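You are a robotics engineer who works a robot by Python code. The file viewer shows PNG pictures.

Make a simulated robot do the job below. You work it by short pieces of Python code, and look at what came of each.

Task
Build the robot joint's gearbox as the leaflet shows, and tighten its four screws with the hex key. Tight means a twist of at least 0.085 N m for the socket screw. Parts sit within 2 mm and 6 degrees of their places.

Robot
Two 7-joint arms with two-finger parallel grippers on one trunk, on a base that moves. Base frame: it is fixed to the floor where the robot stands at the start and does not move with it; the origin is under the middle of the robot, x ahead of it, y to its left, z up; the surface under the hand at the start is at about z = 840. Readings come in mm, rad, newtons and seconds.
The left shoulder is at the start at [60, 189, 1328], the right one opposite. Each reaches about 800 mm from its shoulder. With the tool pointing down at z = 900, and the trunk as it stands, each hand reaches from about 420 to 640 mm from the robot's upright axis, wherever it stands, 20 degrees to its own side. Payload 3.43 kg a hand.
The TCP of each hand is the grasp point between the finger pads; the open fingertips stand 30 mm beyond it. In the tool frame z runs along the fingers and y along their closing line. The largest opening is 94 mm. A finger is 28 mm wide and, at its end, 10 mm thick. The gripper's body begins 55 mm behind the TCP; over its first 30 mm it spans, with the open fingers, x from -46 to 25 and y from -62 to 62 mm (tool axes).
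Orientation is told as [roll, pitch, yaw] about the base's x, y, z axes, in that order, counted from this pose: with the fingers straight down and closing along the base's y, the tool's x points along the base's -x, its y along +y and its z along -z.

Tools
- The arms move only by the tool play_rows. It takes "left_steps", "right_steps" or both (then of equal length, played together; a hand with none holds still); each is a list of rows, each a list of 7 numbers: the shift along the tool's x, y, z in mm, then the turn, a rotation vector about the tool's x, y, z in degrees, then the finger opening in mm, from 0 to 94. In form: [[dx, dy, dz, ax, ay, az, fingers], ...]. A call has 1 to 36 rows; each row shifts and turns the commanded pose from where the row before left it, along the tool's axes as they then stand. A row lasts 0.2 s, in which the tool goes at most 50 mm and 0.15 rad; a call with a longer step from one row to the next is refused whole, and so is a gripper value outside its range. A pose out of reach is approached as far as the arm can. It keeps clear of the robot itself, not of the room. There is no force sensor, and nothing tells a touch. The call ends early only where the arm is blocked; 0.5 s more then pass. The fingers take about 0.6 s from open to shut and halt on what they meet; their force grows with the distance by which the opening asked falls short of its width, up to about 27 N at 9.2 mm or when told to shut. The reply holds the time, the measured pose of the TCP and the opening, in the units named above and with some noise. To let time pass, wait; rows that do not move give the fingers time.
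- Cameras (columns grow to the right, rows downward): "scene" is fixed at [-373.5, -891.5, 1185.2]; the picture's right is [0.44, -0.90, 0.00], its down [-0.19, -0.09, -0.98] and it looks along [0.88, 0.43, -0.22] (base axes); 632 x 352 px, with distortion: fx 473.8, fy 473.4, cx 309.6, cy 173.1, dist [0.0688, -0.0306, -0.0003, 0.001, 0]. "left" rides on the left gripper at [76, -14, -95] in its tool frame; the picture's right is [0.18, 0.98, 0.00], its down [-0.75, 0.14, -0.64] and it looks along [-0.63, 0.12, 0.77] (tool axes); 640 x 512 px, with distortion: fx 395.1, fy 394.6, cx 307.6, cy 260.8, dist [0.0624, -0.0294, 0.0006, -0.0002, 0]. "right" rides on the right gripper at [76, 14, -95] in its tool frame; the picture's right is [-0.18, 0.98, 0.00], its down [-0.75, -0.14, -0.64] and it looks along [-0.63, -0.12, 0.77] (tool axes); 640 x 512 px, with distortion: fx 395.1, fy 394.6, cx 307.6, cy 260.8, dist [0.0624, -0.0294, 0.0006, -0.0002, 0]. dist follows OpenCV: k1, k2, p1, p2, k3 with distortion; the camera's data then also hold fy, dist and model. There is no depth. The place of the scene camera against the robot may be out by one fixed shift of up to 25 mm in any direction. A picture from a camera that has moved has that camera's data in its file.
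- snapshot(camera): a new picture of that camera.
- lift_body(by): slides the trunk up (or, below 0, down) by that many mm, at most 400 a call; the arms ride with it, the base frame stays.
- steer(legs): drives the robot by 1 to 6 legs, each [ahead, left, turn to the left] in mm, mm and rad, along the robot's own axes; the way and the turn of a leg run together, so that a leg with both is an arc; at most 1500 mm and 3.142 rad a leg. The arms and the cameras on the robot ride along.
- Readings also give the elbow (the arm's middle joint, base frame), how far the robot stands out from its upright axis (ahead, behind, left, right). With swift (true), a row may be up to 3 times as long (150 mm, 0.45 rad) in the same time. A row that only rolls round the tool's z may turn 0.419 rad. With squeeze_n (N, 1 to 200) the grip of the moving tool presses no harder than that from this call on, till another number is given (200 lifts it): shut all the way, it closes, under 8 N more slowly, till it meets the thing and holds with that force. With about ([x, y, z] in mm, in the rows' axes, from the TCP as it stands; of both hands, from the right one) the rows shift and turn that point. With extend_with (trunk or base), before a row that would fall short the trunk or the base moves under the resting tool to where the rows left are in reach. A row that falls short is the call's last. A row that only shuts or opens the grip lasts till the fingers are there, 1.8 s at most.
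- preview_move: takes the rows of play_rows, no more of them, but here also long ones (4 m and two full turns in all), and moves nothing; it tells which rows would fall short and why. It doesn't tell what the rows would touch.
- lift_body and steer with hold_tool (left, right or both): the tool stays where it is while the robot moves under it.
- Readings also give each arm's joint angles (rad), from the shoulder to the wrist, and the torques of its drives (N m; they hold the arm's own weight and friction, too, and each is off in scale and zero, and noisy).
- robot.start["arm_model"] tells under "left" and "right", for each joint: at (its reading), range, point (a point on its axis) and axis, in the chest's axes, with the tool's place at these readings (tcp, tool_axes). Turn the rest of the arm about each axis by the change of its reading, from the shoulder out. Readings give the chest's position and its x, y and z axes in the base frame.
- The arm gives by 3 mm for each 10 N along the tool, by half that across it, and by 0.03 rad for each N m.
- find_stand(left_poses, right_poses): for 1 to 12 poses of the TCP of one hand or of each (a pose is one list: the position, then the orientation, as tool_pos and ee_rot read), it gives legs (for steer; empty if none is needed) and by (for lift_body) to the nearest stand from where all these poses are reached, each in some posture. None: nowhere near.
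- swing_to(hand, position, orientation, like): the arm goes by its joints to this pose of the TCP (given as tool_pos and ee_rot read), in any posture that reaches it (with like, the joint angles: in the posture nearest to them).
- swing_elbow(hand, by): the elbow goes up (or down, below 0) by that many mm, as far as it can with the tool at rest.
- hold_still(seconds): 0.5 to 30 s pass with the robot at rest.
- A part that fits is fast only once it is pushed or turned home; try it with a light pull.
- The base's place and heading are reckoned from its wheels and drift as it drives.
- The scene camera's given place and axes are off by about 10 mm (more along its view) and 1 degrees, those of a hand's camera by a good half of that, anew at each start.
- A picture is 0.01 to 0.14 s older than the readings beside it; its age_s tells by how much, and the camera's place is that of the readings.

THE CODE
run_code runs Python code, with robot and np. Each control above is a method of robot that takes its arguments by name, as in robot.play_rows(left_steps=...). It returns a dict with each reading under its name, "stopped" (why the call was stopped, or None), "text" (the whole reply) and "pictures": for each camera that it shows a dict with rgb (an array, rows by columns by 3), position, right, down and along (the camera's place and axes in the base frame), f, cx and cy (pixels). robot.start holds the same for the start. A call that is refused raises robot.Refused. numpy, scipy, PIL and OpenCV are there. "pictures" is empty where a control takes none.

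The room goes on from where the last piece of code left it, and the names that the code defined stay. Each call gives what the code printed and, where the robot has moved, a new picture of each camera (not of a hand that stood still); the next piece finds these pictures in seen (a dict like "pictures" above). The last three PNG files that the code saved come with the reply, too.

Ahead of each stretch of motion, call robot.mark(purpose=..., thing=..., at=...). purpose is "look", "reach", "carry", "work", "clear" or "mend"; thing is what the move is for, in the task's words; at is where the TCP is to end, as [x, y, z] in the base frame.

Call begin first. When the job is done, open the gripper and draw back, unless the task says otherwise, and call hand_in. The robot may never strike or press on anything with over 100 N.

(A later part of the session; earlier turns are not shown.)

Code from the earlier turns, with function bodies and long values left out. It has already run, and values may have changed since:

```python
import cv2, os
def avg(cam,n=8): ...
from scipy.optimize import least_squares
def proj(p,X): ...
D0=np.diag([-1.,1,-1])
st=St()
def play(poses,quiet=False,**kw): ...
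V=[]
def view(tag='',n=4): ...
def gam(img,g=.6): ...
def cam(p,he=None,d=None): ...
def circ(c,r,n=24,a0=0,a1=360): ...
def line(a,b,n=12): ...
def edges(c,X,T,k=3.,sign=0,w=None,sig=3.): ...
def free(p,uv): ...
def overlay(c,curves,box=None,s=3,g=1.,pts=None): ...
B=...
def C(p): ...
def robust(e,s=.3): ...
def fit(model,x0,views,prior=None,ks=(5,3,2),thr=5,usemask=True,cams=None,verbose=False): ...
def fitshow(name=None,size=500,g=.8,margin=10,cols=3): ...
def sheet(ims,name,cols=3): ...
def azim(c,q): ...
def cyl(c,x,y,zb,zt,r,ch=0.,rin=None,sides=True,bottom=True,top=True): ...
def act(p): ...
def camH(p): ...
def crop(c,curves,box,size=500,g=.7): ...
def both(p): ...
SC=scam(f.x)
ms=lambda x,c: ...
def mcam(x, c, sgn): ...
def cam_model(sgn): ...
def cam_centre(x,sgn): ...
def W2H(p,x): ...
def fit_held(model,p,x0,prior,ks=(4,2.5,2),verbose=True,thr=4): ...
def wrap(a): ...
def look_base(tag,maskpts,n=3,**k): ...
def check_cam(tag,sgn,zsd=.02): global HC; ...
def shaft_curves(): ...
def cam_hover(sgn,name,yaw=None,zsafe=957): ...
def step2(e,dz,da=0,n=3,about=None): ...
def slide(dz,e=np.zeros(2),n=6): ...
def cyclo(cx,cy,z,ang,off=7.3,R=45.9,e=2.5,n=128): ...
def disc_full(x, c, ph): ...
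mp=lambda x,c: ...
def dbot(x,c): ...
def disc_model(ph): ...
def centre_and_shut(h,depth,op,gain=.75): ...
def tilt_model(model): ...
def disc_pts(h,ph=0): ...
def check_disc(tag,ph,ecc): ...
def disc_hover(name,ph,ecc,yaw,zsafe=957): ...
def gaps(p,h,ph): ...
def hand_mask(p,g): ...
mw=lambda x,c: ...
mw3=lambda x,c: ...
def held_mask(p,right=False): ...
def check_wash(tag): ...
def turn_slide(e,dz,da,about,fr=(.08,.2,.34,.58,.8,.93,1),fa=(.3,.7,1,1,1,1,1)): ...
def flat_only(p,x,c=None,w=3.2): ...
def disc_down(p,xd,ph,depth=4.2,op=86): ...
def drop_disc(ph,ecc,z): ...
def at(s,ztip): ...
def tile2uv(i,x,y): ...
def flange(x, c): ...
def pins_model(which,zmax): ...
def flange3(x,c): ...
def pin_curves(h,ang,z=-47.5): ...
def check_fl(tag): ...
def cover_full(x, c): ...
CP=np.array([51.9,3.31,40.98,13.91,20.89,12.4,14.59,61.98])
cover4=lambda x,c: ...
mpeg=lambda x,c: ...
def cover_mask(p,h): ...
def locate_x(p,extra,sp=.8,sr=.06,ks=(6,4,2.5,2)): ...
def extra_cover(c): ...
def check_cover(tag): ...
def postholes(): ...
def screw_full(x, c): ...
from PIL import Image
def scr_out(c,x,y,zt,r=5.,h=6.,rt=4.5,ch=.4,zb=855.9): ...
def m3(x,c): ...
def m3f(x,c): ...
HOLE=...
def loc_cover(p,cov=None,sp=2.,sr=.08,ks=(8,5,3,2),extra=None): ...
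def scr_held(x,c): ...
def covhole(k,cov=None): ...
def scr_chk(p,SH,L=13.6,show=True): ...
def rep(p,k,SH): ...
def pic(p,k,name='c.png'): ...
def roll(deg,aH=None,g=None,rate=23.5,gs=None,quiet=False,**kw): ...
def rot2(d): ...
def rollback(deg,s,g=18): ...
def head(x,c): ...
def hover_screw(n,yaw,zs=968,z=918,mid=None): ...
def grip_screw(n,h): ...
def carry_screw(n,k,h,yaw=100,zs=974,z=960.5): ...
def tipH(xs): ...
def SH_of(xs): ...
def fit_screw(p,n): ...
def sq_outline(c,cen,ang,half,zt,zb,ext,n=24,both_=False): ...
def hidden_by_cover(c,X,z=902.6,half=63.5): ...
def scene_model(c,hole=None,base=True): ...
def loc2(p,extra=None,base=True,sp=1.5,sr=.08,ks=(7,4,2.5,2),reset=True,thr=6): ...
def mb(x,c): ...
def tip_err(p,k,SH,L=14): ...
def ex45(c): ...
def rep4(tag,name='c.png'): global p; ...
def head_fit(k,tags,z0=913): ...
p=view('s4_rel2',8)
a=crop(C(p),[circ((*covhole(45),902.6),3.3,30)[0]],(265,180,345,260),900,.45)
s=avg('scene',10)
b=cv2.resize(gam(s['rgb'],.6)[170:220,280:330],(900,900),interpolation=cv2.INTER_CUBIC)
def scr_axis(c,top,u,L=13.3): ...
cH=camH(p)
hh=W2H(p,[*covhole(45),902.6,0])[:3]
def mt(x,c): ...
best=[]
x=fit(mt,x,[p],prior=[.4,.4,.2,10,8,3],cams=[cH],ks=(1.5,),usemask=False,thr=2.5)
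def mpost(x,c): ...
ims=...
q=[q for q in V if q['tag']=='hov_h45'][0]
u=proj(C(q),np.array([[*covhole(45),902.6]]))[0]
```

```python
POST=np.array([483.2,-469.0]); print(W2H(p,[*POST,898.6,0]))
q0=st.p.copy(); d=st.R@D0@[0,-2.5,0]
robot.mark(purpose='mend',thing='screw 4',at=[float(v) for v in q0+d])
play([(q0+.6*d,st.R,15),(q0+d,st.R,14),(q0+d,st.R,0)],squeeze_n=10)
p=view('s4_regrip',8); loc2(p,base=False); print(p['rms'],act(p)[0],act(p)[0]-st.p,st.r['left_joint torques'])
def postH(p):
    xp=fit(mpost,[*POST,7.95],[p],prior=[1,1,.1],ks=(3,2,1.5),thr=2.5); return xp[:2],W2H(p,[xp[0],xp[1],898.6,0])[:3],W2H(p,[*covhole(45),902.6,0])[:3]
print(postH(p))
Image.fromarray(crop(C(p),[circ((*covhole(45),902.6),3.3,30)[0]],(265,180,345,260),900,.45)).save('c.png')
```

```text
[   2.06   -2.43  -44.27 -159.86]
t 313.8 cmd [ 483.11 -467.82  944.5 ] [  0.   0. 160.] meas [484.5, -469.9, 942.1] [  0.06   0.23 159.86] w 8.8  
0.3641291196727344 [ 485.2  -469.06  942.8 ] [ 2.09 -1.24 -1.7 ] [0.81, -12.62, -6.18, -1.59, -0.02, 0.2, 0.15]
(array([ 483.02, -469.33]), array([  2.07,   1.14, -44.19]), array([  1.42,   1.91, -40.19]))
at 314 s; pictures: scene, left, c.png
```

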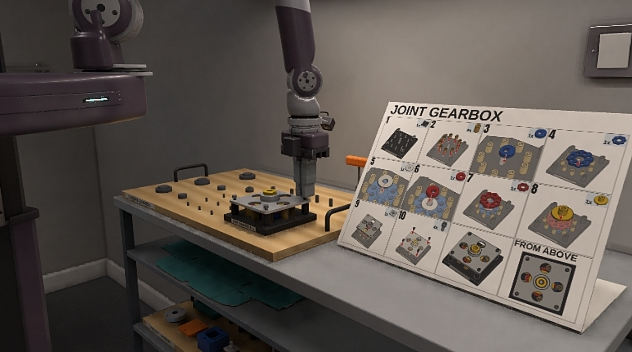

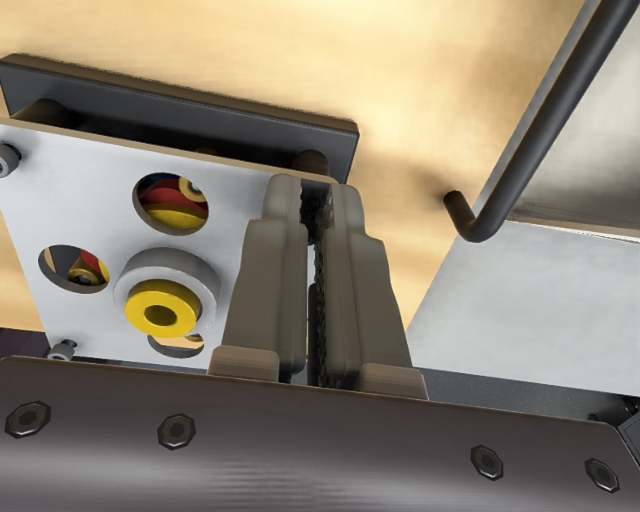

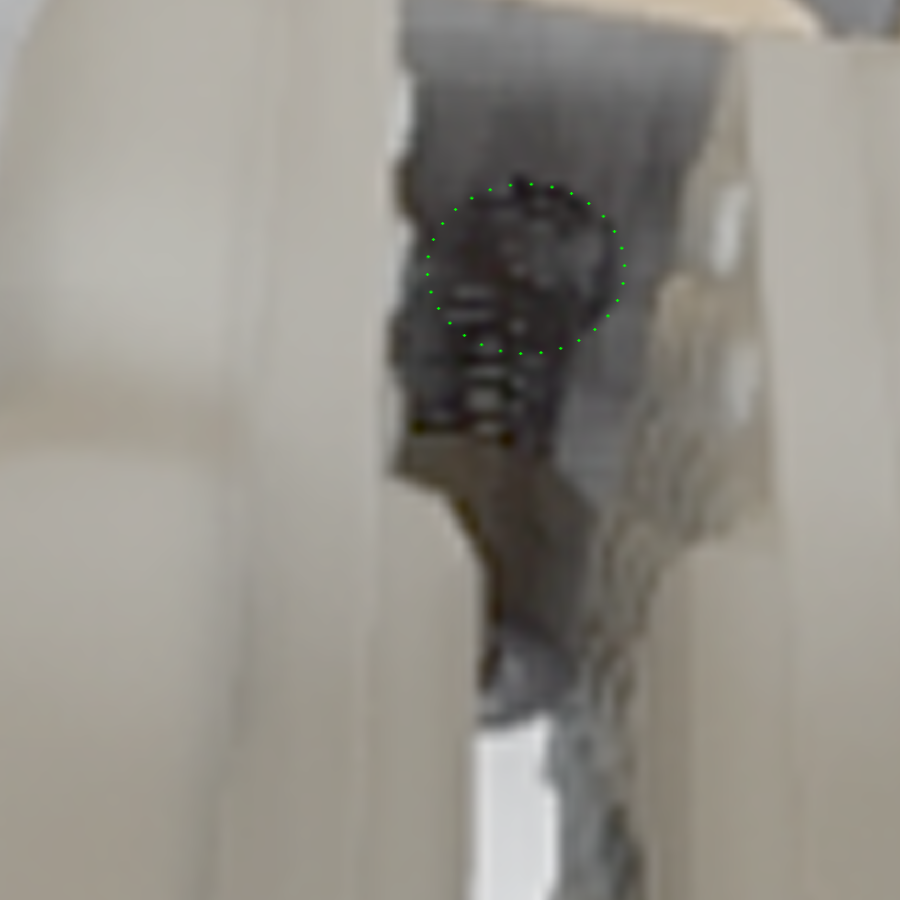

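```python
cH=camH(p); hh=W2H(p,[*covhole(45),902.6,0])[:3]
def mt2(x,c):
    o=mt(x,c); X=np.vstack([a[0] for a in o]); T=np.vstack([a[1] for a in o]); return [(X[mt2.ok],T[mt2.ok])]
x0=np.array([hh[0]+1.,.7,hh[2],26,-1,14.5]); X=np.vstack([a[0] for a in mt(x0,cH)]); uv=proj(cH,X); mt2.ok=uv[:,0]>308.5
x=fit(mt2,x0,[p],prior=[.5,.5,.1,6,3,1],cams=[cH],ks=(3,2,1.5),usemask=False,thr=2,verbose=True); a=fitshow(None,700,.4,15)
u=np.array([np.tan(np.radians(x[3])),np.tan(np.radians(x[4])),1.]); u/=np.linalg.norm(u); hc=x[:3]+(x[5]-3)*u; print('head centre',hc,'tip',hc-15*u)
q0=st.p.copy(); dx=hc[0]-1.9; fs=np.cumsum([.6,1,1,1,.7,.35]); fs/=fs[-1]
play([(q0+st.R@D0@[-dx*f,.5*f,1.5*(1-(1-f)**2)],st.R,0) for f in fs])
p=view('s4_up',8); loc2(p,base=False); print(p['rms'],act(p)[0],act(p)[0]-st.p,st.r['left_joint torques']); print(postH(p))
sheet(a+[crop(C(p),[circ((*covhole(45),902.6),3.3,30)[0]],(265,180,345,260),700,.4)],'c.png',2)
```

```text
fit [  2.29   1.12 -40.19  29.91  -5.51  14.17] +- [0.45 0.09 0.1  1.19 0.7  0.41] rms 0.41 [30]
head centre [  7.84   0.19 -30.54] tip [  0.39   1.44 -43.5 ]
t 315.1 cmd [ 488.52 -470.32  946.  ] [  0.   0. 160.] meas [490.5, -471.9, 946.4] [ -0.06   0.   159.97] w 8.8  
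0.4204673310571121 [ 488.63 -471.71  944.46] [ 0.11 -1.39 -1.54] [0.49, -12.93, -7.44, -2.55, -0.13, -0.21, 0.21]
(array([ 481.88, -470.4 ]), array([  6.73,   1.22, -45.86]), array([  5.39,   0.59, -41.86]))
at 315 s; pictures: scene, left, c.png
```

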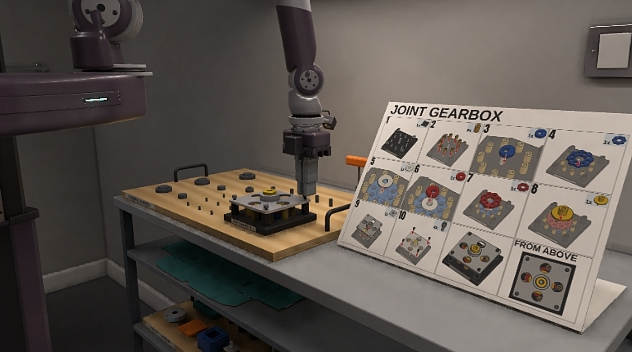

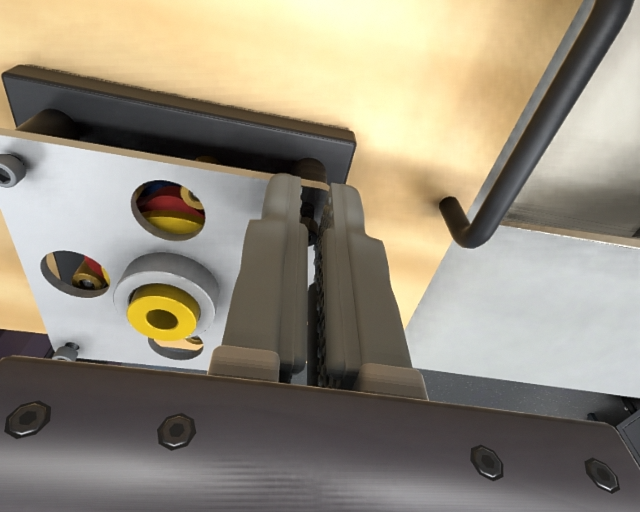

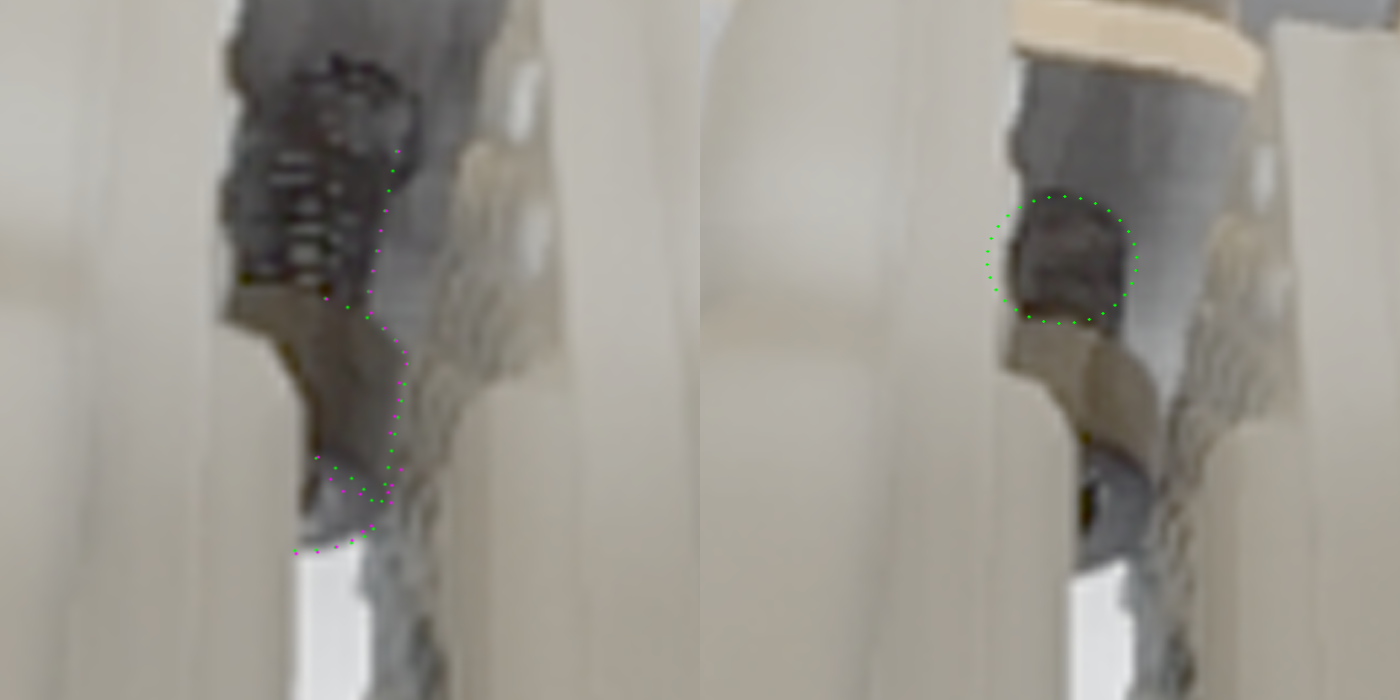

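```python
BH=69.5; BZ=[870.0,856.9]
def cover_pts(c,cov):
    o=np.array(cov[:3]); out=sq_outline(c,cov,cov[3],CP[7],cov[2],cov[2]-4,52)
    for i in range(4):
        a=np.radians(cov[3]+90*i); out.append(circ(o+CP[2]*np.array([np.cos(a),np.sin(a),0]),CP[3],36))
    out+=cyl(c,o[0],o[1],o[2],o[2]+CP[5],CP[4],0,None,sides=False)
    X=np.vstack([a[0] for a in out]); T=np.vstack([a[1] for a in out])
    t=np.clip((915-X[:,2])/(c['position'][2]-X[:,2]),0,1); Q=X+t[:,None]*(c['position']-X)
    ok=~((np.linalg.norm(Q[:,:2]-o[:2],axis=1)<23)&(np.linalg.norm(X[:,:2]-o[:2],axis=1)>22))
    return X[ok],T[ok]
def static_pts(c):
    out=sq_outline(c,B,B[3],BH,BZ[0],BZ[1],66,36)
    for k in HOLE: out+=mpost(np.r_[HOLE[k],7.95],c)
    X=np.vstack([a[0] for a in out]); T=np.vstack([a[1] for a in out]); ok=~hidden_by_cover(c,X,898.6,60)&~hidden_by_cover(c,X,902.6,60)
    X,T=X[ok],T[ok]
    m=extra_cover(c); Xp=np.vstack([a[0] for a in m]); Tp=np.vstack([a[1] for a in m]); ok=~hidden_by_cover(c,Xp)&~hidden_by_cover(c,Xp,870.7,68)
    return np.vstack([X,Xp[ok]]),np.vstack([T,Tp[ok]])
COVN=np.array([451.86,-403.79,902.6,-19.94])
def mvcov(X,dc):
    Y=X.copy(); Y[:,:2]=(X[:,:2]-COVN[:2])@rot2(dc[2]).T+COVN[:2]+dc[:2]; return Y
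def loc3(p,dc0=(0,0,0),ks=(7,4,2.5,2),sp=1.5,sr=.08,sc=(1,1,1.),mask=None):
    d0=np.r_[both(p),0,0,0]; z=np.r_[d0,dc0]; z0=z.copy(); p['d']=d0
    for k in ks:
        p['d']=z[:6]; c=C(p); Xs,Ts=static_pts(c); Xc,Tc=cover_pts(c,COVN); Xm=mvcov(Xc,z[6:])
        qs,ns,ss=edges(c,Xs,Ts,k); a=(ss>4)&free(p,proj(c,Xs)); qc,nc,s2=edges(c,Xm,Tc,k); b=(s2>6)&free(p,proj(c,Xm))
        def res(z):
            cc=cam(p,d=z[:6])
            return np.r_[robust(((proj(cc,Xs[a])-qs[a])*ns[a]).sum(1))/.5 if a.any() else [],robust(((proj(cc,mvcov(Xc[b],z[6:]))-qc[b])*nc[b]).sum(1))/.5,(z-z0)[:3]/sp,z[3:6]/sr,(z-z0)[6:]/sc]
        f=least_squares(res,z,method='lm'); z=f.x
    p['d']=z[:6]; p['dc']=z[6:]; p['used']=(np.vstack([Xs[a],mvcov(Xc[b],z[6:])]),np.vstack([qs[a],qc[b]])); p['n']=(int(a.sum()),int(b.sum()))
    p['sd']=np.sqrt(np.diag(np.linalg.inv(f.jac.T@f.jac)))[:3]; p['rms']=np.sqrt(np.mean(f.fun[:-9]**2))*.5
def chole(p,k): return mvcov(np.array([[*HOLE[k],902.6]]),p['dc'])[0]
for q in V:
    if q['tag'] in('hov_h135','s1_turn1','s1_back1','hov_h225','h225i','s2_turn1','hov_h315','h315g','s3_turn1','hov_h45','h45e','s4_turn1','s4_rel2','s4_regrip','s4_up'):
        loc3(q); print(q['tag'],q['dc'],'%.2f'%q['rms'],q['n'],q['sd'],q['d'],'hole45 off',chole(q,45)[:2]-HOLE[45])
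Image.fromarray(overlay(C(p),[p['used'][0]],(0,40,420,380),3,.8,p['used'][1])).save('o.png')
```

```text
hov_h135 [ 0.06 -0.33 -0.11] 0.28 (40, 196) [0.1  0.15 0.14] [ 0.51 -0.18  0.34  0.03  0.   -0.03] hole45 off [-0.07 -0.39]
s1_turn1 [ 0.42 -0.06 -0.32] 0.49 (263, 121) [0.07 0.07 0.08] [-0.12  0.37 -1.16  0.17 -0.01  0.43] hole45 off [ 0.05 -0.24]
s1_back1 [ 0.68 -0.09  0.33] 0.34 (69, 171) [0.09 0.2  0.12] [ 0.19  0.98 -0.26 -0.12  0.06 -0.47] hole45 off [1.07 0.1 ]
hov_h225 [-0.16  0.14 -0.28] 0.22 (132, 121) [0.16 0.17 0.08] [ 1.1   0.71 -0.04 -0.05 -0.04 -0.23] hole45 off [-0.48 -0.01]
h225i [-0.1   0.02 -0.26] 0.23 (120, 118) [0.14 0.17 0.07] [ 0.86  0.65 -0.19 -0.05 -0.06 -0.24] hole45 off [-0.4  -0.12]
s2_turn1 [-1.54 -0.49 -0.63] 0.30 (79, 141) [0.11 0.11 0.07] [-0.31 -0.47 -0.58  0.06 -0.01  0.12] hole45 off [-2.27 -0.83]
hov_h315 [-0.07 -0.72 -0.04] 0.28 (172, 189) [0.12 0.08 0.15] [ 0.93  1.06 -0.73  0.04  0.04  0.02] hole45 off [-0.12 -0.75]
h315g [ 0.01 -0.87  0.18] 0.32 (110, 178) [0.1  0.07 0.14] [ 0.63 -1.23  0.15  0.09  0.03 -0.07] hole45 off [ 0.22 -0.77]
s3_turn1 [-0.92 -1.66  0.13] 0.21 (18, 112) [0.78 0.3  0.1 ] [-0.3  -0.87  0.01 -0.05 -0.09 -0.03] hole45 off [-0.77 -1.59]
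hov_h45 [ 0.01 -1.3   0.22] 0.31 (195, 56) [0.09 0.08 0.16] [ 0.6   0.01 -1.49  0.16 -0.04  0.07] hole45 off [ 0.26 -1.18]
h45e [ 0.08 -1.39  0.23] 0.30 (182, 51) [0.08 0.07 0.14] [-0.89  0.13 -0.92  0.14 -0.03  0.05] hole45 off [ 0.35 -1.26]
s4_turn1 [ 0.08 -1.33 -0.39] 0.43 (95, 188) [0.09 0.08 0.15] [-0.91  0.89 -0.93  0.16 -0.03  0.45] hole45 off [-0.38 -1.54]
s4_rel2 [-0.05 -1.25  0.11] 0.45 (114, 180) [0.09 0.08 0.12] [0.94 1.16 0.66 0.01 0.04 0.06] hole45 off [ 0.07 -1.19]
s4_regrip [ 0.16 -1.12  0.14] 0.42 (95, 166) [0.09 0.08 0.15] [-0.66  0.02  0.21  0.16  0.12 -0.03] hole45 off [ 0.32 -1.04]
s4_up [ 0.71 -0.15  0.67] 0.45 (89, 159) [0.11 0.09 0.16] [-0.06  0.69 -0.88  0.15  0.   -0.01] hole45 off [1.49 0.22]
at 315 s; pictures: o.png
```

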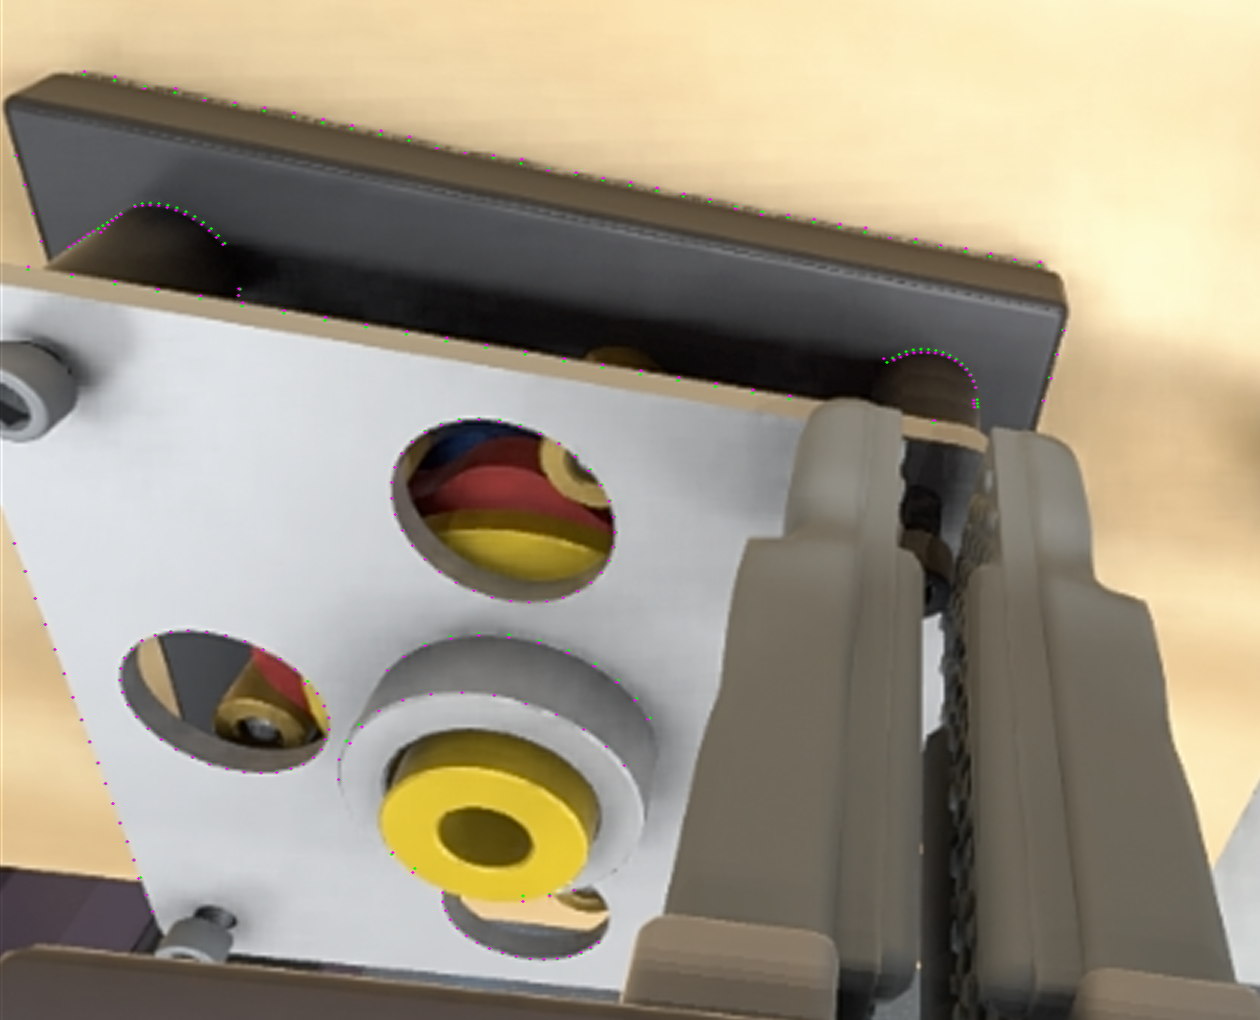

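```python
def lean(p,hc0,t0,show=True,pr=(.6,.4,.5,8,3)):
    cH=camH(p)
    def mm(x,c):
        u=np.array([np.tan(np.radians(x[3])),np.tan(np.radians(x[4])),1.]); u/=np.linalg.norm(u); o=scr_axis(c,np.array(x[:3])+3*u,u)
        return np.vstack([a[0] for a in o]),np.vstack([a[1] for a in o])
    x0=np.r_[hc0,t0,0]; uv=proj(cH,mm(x0,cH)[0]); ok=(uv[:,0]>308.7)|((uv[:,1]<221)&(uv[:,0]>304))
    x=fit(lambda x,c:[(mm(x,c)[0][ok],mm(x,c)[1][ok])],x0,[p],prior=pr,cams=[cH],ks=(3,2,1.5),usemask=False,thr=2,verbose=True)
    u=np.array([np.tan(np.radians(x[3])),np.tan(np.radians(x[4])),1.]); u/=np.linalg.norm(u)
    print('head',x[:3],'lean',x[3:],'tip',x[:3]-15*u,'| cover hole',W2H(p,[*chole(p,45),0])[:3],'post',W2H(p,[*HOLE[45],898.6,0])[:3])
    return x
for t0 in(5,15): xl=lean(p,[7.8,.4,-30.5],t0)
fitshow('c.png',900,.4,18)
```

```text
fit [  7.8    0.32 -30.78   6.93  -2.26] +- [0.3  0.09 0.42 1.59 0.56] rms 0.42 [34]
head [  7.8    0.32 -30.78] lean [ 6.93 -2.26] tip [  5.99   0.91 -45.66] | cover hole [  4.98   0.35 -41.65] post [  6.3    1.08 -45.65]
fit [  7.84   0.34 -30.82   7.56  -2.06] +- [0.29 0.09 0.41 1.58 0.56] rms 0.42 [35]
head [  7.84   0.34 -30.82] lean [ 7.56 -2.06] tip [  5.86   0.87 -45.68] | cover hole [  4.98   0.35 -41.65] post [  6.3    1.08 -45.65]
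at 315 s; pictures: c.png
```

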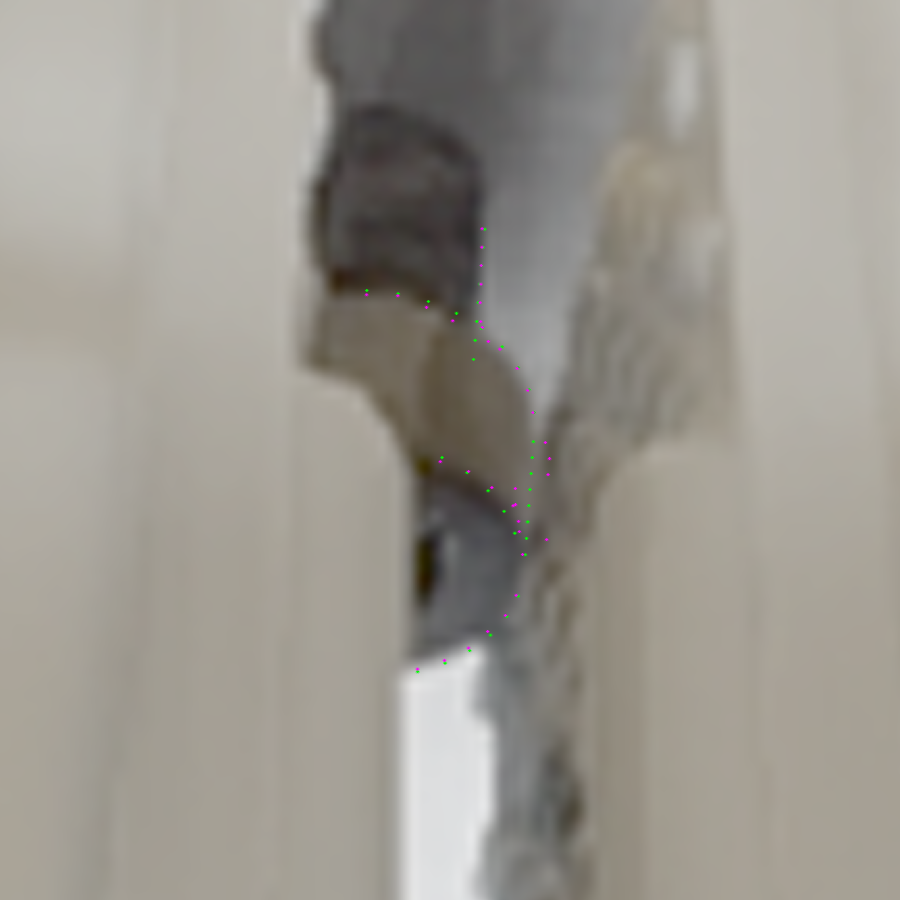

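```python
q0=st.p.copy()
play([(q0+st.R@D0@[-2.6*f,.2*f,0],st.R,0) for f in(.4,.8,1.)],quiet=True)
p=view('s4_up2',8); loc3(p,(.7,-.15,.67)); print(p['rms'],p['dc'],act(p)[0],act(p)[0]-st.p,st.r['left_joint torques'])
xl=lean(p,[7.7,.35,-30.6],2); fitshow('c.png',900,.4,18)
```

```text
0.434631635354186 [ 0.78 -0.18  0.69] [ 491.26 -472.39  944.54] [ 0.37 -0.99 -1.46] [0.17, -13.0, -7.66, -2.77, -0.12, -0.18, 0.23]
fit [  7.69   0.37 -30.83  -1.91  -2.03] +- [0.29 0.09 0.42 1.55 0.63] rms 0.43 [34]
head [  7.69   0.37 -30.83] lean [-1.91 -2.03] tip [  8.19   0.9  -45.81] | cover hole [  7.06   0.27 -41.95] post [  8.47   1.01 -45.95]
at 316 s; pictures: scene, c.png
```

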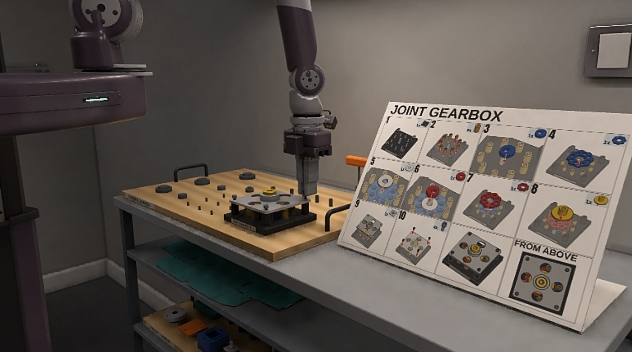

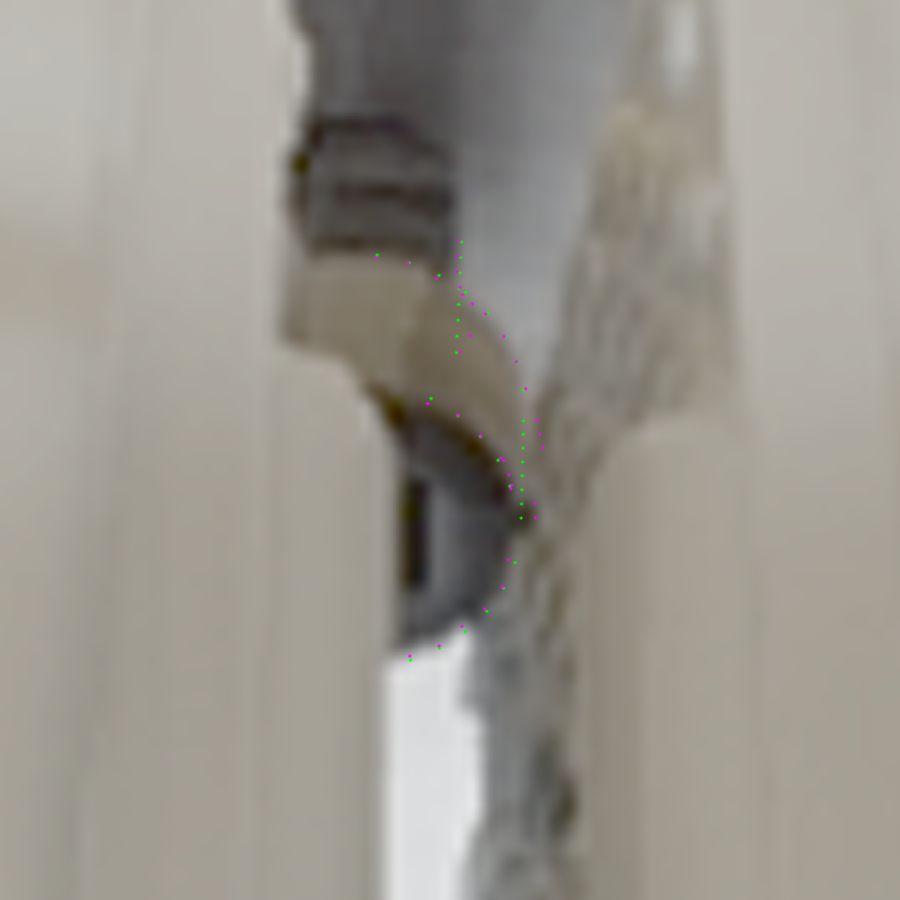

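```python
q0=st.p.copy()
play([(q0+st.R@D0@[1.4*f,.45*f,0],st.R,0) for f in(.6,1.)],quiet=True)
p=view('s4_up3',8); loc3(p,(.4,-.15,.3)); print(p['rms'],p['dc'],act(p)[0],act(p)[0]-st.p,st.r['left_joint torques'])
xl=lean(p,[7.3,.35,-30.2],-1); fitshow('c.png',900,.4,18)
```

```text
0.4488292485164648 [ 1.02 -0.5   0.4 ] [ 491.39 -473.38  943.76] [ 1.97 -2.04 -2.24] [0.74, -13.31, -6.63, -1.8, -0.05, -0.06, 0.14]
fit [  7.34   0.3  -30.39  -4.14  -2.2 ] +- [0.29 0.08 0.42 1.5  0.62] rms 0.39 [33]
head [  7.34   0.3  -30.39] lean [-4.14 -2.2 ] tip [  8.42   0.87 -45.34] | cover hole [  7.51  -0.13 -41.16] post [  8.99   0.13 -45.16]
at 317 s; pictures: scene, c.png
```

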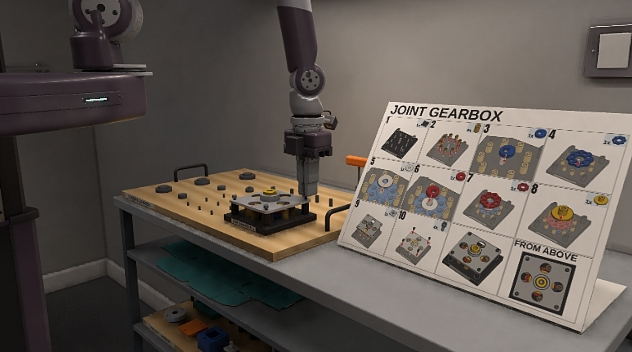

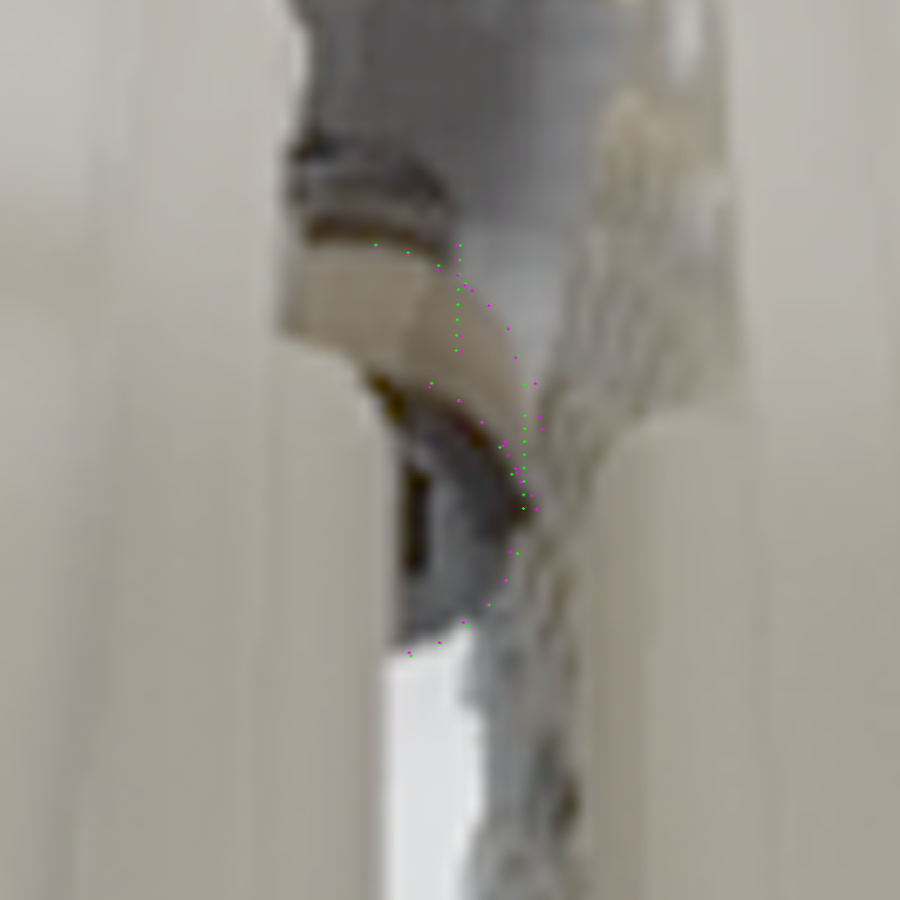

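```python
q0=st.p.copy()
play([(q0+st.R@D0@[1.4*f,-.2*f,.3*f],st.R,0) for f in(.6,1.)],quiet=True)
p=view('s4_up4',8); loc3(p,(.4,-.3,.2)); print(p['rms'],p['dc'],act(p)[0],act(p)[0]-st.p,st.r['left_joint torques'])
xl=lean(p,[7.2,.35,-30.1],-2); fitshow('c.png',900,.4,18)
```

```text
0.45083921549030337 [ 0.95 -0.53  0.39] [ 490.49 -472.41  943.74] [ 2.32 -1.74 -2.56] [0.5, -12.82, -6.82, -2.03, -0.05, 0.07, 0.2]
fit [  7.27   0.28 -30.28  -4.2   -2.11] +- [0.29 0.08 0.42 1.48 0.63] rms 0.40 [33]
head [  7.27   0.28 -30.28] lean [-4.2  -2.11] tip [  8.37   0.83 -45.23] | cover hole [  6.4    0.49 -41.14] post [  7.83   0.69 -45.14]
at 317 s; pictures: scene, c.png
```

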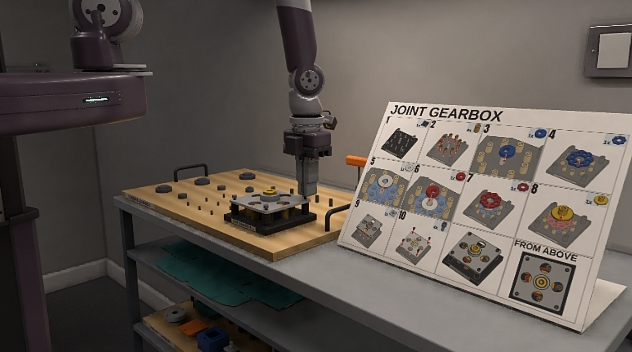

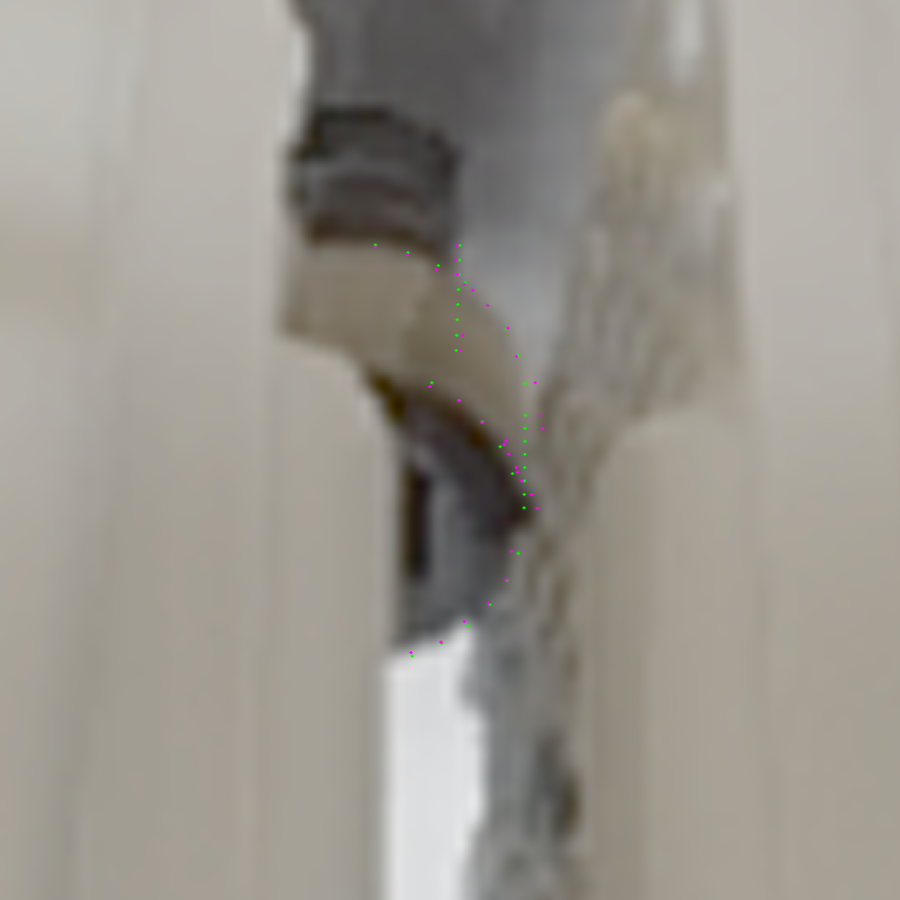

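```python
q0=st.p.copy()
play([(q0+st.R@D0@v,st.R,0) for v in([.6,.1,0],[.9,.1,-.4],[.9,.1,-1.8],[.9,.1,-3.])],quiet=True)
p=view('s4_dn',8); loc3(p,(.6,-.3,.2)); print(p['rms'],p['dc'],act(p)[0],act(p)[0]-st.p,st.r['left_joint torques'])
xl=lean(p,[7.2,.35,-30.1],-2); fitshow('c.png',900,.4,18)
```

```text
0.4406035437404736 [ 0.82 -0.54  0.1 ] [ 489.01 -471.96  940.8 ] [ 1.72 -1.5  -2.5 ] [0.3, -11.9, -6.37, -1.64, -0.02, 0.36, 0.17]
fit [  7.26   0.28 -30.26  -4.62  -4.05] +- [0.3  0.08 0.42 1.59 0.59] rms 0.36 [34]
head [  7.26   0.28 -30.26] lean [-4.62 -4.05] tip [  8.46   1.33 -45.18] | cover hole [  5.26   0.73 -38.19] post [  6.31   0.61 -42.19]
at 318 s; pictures: scene, left, c.png
```

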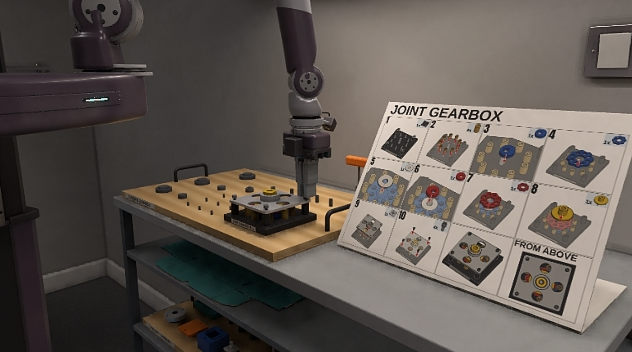

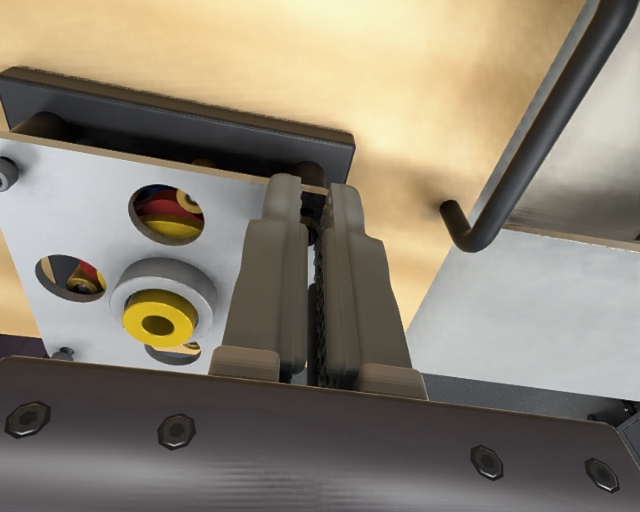

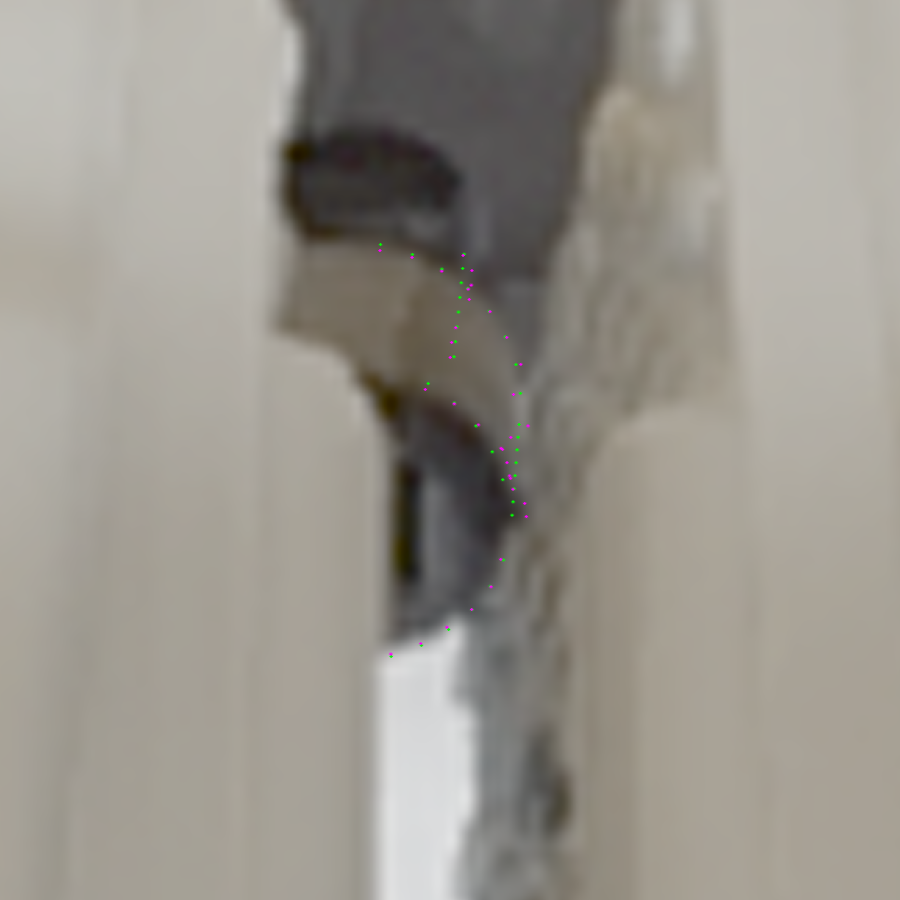

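```python
q0=st.p.copy()
play([(q0+st.R@D0@v,st.R,0) for v in([-.4,0,-.9],[-.6,0,-1.7])],quiet=True)
p=view('s4_dn2',6); loc3(p,(.6,-.3,.2)); print(p['rms'],p['dc'],act(p)[0],act(p)[0]-st.p,st.r['left_joint torques'])
assert act(p)[0][2]<940.2
robot.mark(purpose='clear',thing='screw 4',at=[float(v) for v in st.p])
play([(st.p,st.R,20)],squeeze_n=200)
p=view('s4_rel3',8); loc3(p,(.6,-.3,.2)); print(p['rms'],p['dc'],act(p)[0])
x=fit(head,[*HOLE[45],912.7],[p],prior=[.3,.3,3],ks=(5,3,2,1.5),thr=3); print(x,fit.sd,fit.rms)
sheet([crop(C(p),[],(265,180,345,260),700,.4)]+fitshow(None,700,.4),'c.png',2)
```

```text
0.45241331741871577 [ 0.71 -0.62  0.16] [ 488.93 -472.14  939.38] [ 1.07 -1.48 -2.22] [0.27, -12.93, -6.29, -1.33, -0.07, 0.35, 0.18]
t 319.4 cmd [ 487.86 -470.66  941.6 ] [  0.   0. 160.] meas [488.5, -473.1, 940.0] [ -0.06   0.17 159.91] w 19.7  
0.4911772977809562 [ 0.43 -0.58  0.19] [ 488.72 -472.35  939.81]
[ 482.64 -470.46  911.85] [0.22 0.05 0.32] 0.27317293255744574
at 319 s; pictures: scene, left, c.png
```

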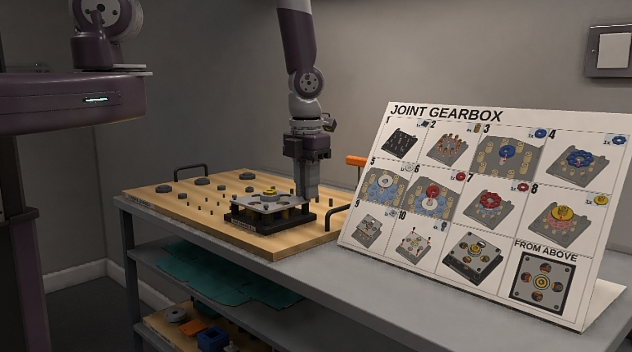

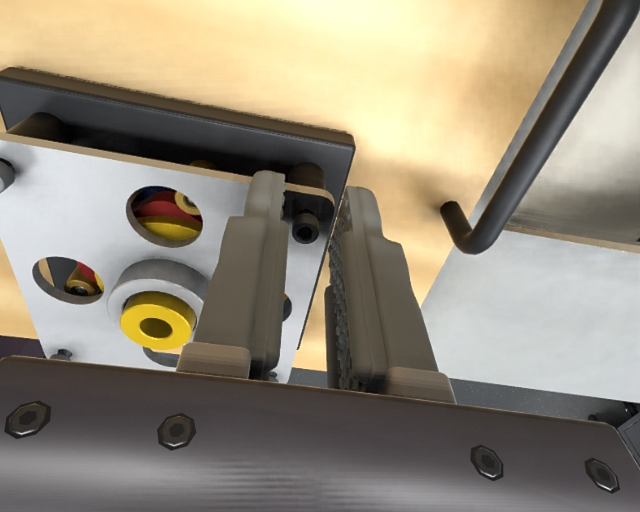

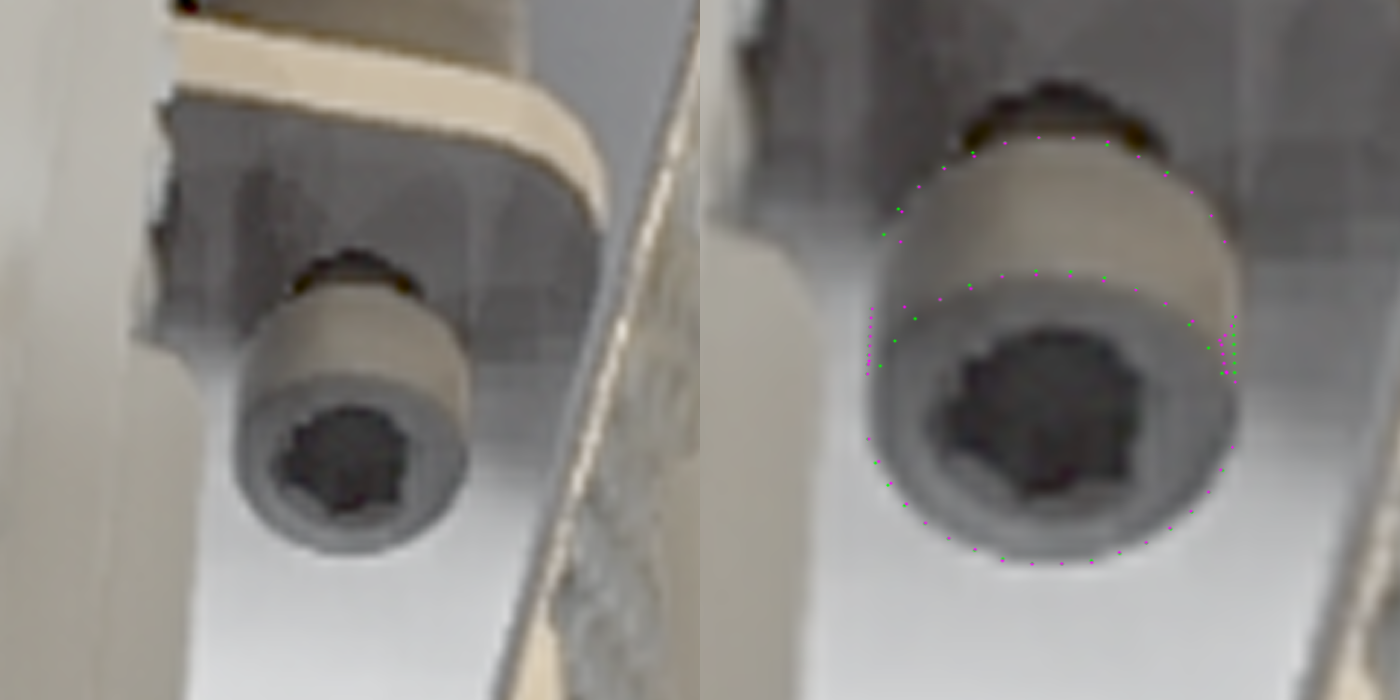

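```python
ims=[];names=[]
for i,q in enumerate(V):
    c=C(q); u=proj(c,np.array([[663.4,-524.6,955.],[663.4,-524.6,900.]])); dep=(np.array([663.4,-524.6,955.])-c['position'])
    if (u[0]>[20,20]).all() and (u[0]<[620,380]).all() and dep@c['along']>0: names.append((i,q['tag'],u[0].round(),round(np.linalg.norm(dep))))
print(names)
s=avg('scene',12); u=proj(SC,np.array([[663.4,-524.6,930.]]))[0]; print(u)
b=cv2.resize(gam(s['rgb'],.6)[int(u[1])-35:int(u[1])+45,int(u[0])-40:int(u[0])+40],(700,700),interpolation=cv2.INTER_CUBIC)
for n in sorted(names,key=lambda n:n[3])[:3]:
    q=V[n[0]]; c=C(q); uv=proj(c,np.array([[663.4+a*12.3,-524.6+a*33.8,z] for a in(-1.1,1.1) for z in(856,966)])); m=(uv.max(0)+uv.min(0))/2; h=(uv.max(0)-uv.min(0)).max()/2+8
    ims.append(crop(c,[],(m[0]-h,m[1]-h,m[0]+h,m[1]+h),700,.7))
sheet([b]+ims,'c.png',2)
```

```text
[(37, 'seat3', array([ 63., 295.]), 229), (42, 'near2', array([ 37., 246.]), 211), (43, 'in2', array([288., 262.]), 209), (81, 'down_disc', array([216., 297.]), 551), (82, 'grip_disc', array([209., 299.]), 550), (90, 'hi_wash', array([257., 325.]), 229)]
[360.07 171.68]
at 319 s; pictures: c.png
```

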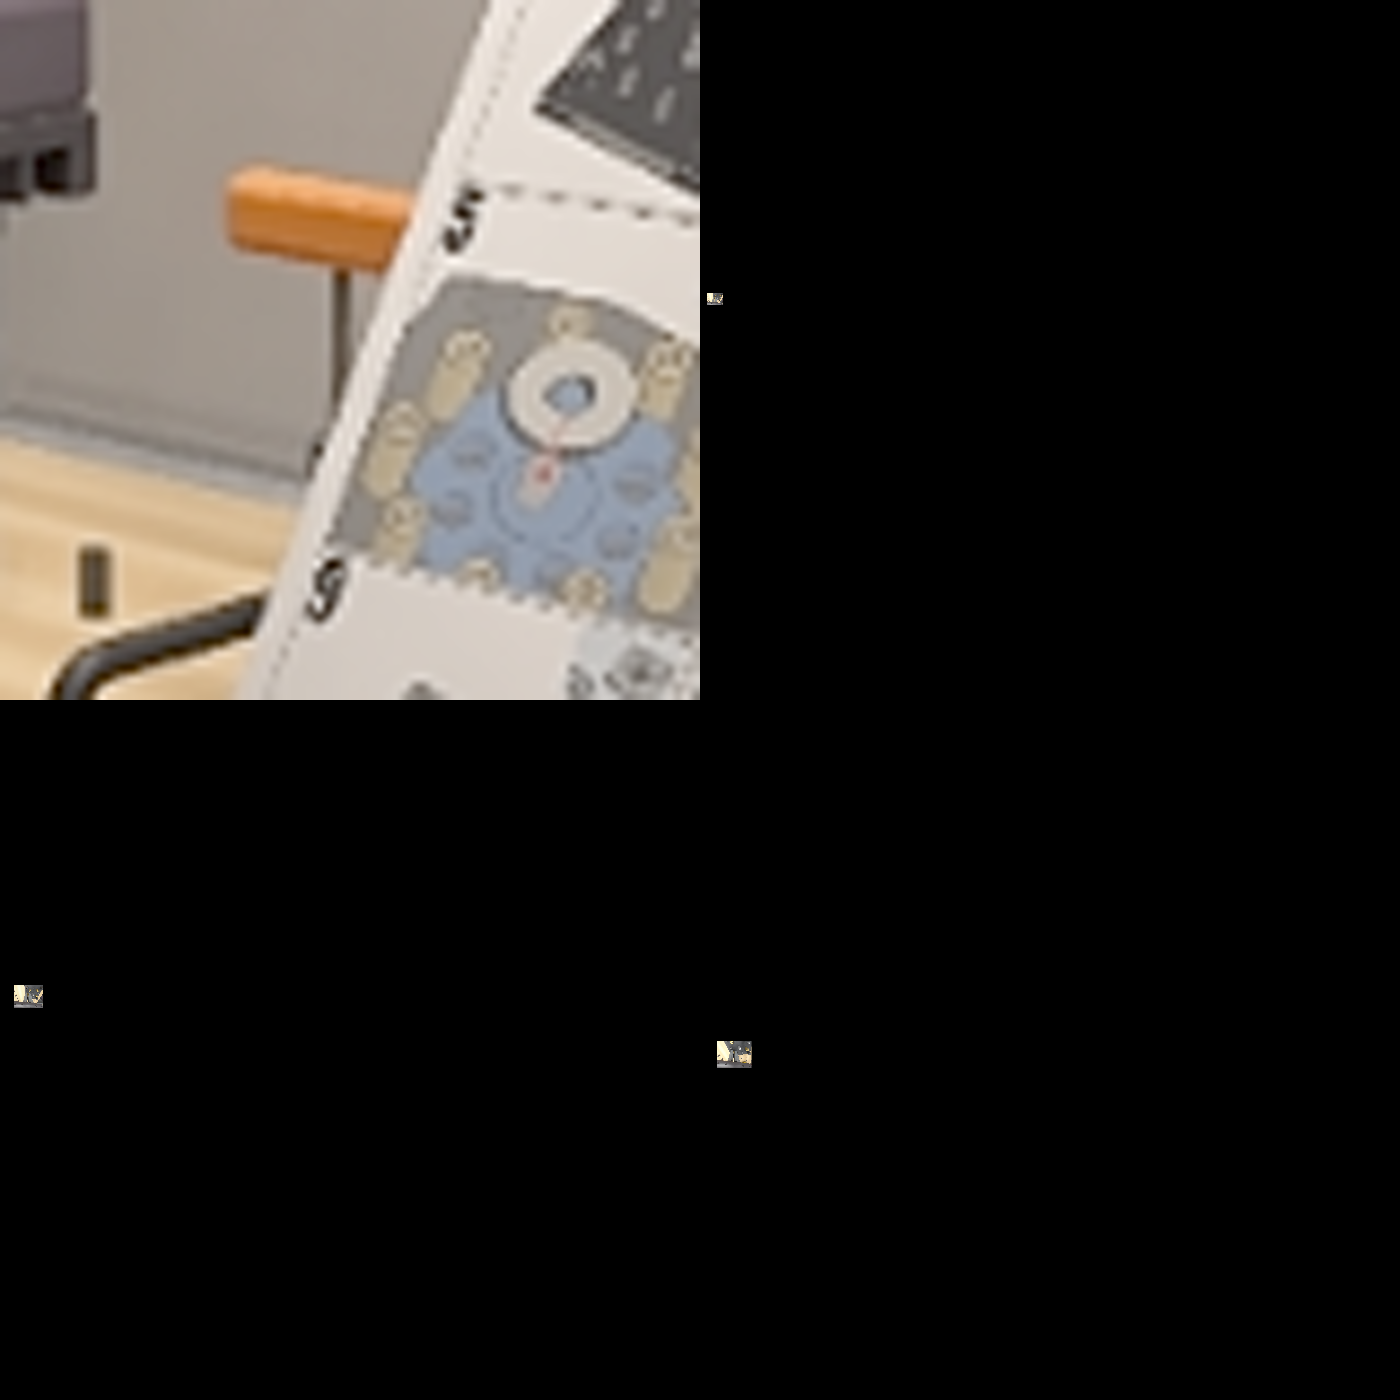

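```python
names=[]
for i,q in enumerate(V):
    c=C(q); dep=(np.array([663.4,-524.6,955.])-c['position']); ca=dep@c['along']/np.linalg.norm(dep)
    u=proj(c,np.array([[663.4,-524.6,955.]]))[0]
    if ca>.66 and 0<u[0]<640 and 0<u[1]<400: names.append((i,q['tag'],u.round(),round(np.linalg.norm(dep))))
print(names); ims=[]
for n in sorted(names,key=lambda n:n[3])[:4]:
    q=V[n[0]]; c=C(q); uv=proj(c,np.array([[663.4+a*12.3,-524.6+a*33.8,z] for a in(-1.1,1.1) for z in(856,966)])); m=(uv.max(0)+uv.min(0))/2; h=min(150,(uv.max(0)-uv.min(0)).max()/2+8)
    ims.append(crop(c,[],(m[0]-h,m[1]-h,m[0]+h,m[1]+h),700,.7))
if ims: sheet(ims,'c.png',2)
```

```text
[(90, 'hi_wash', array([257., 325.]), 229)]
at 319 s; pictures: c.png
```

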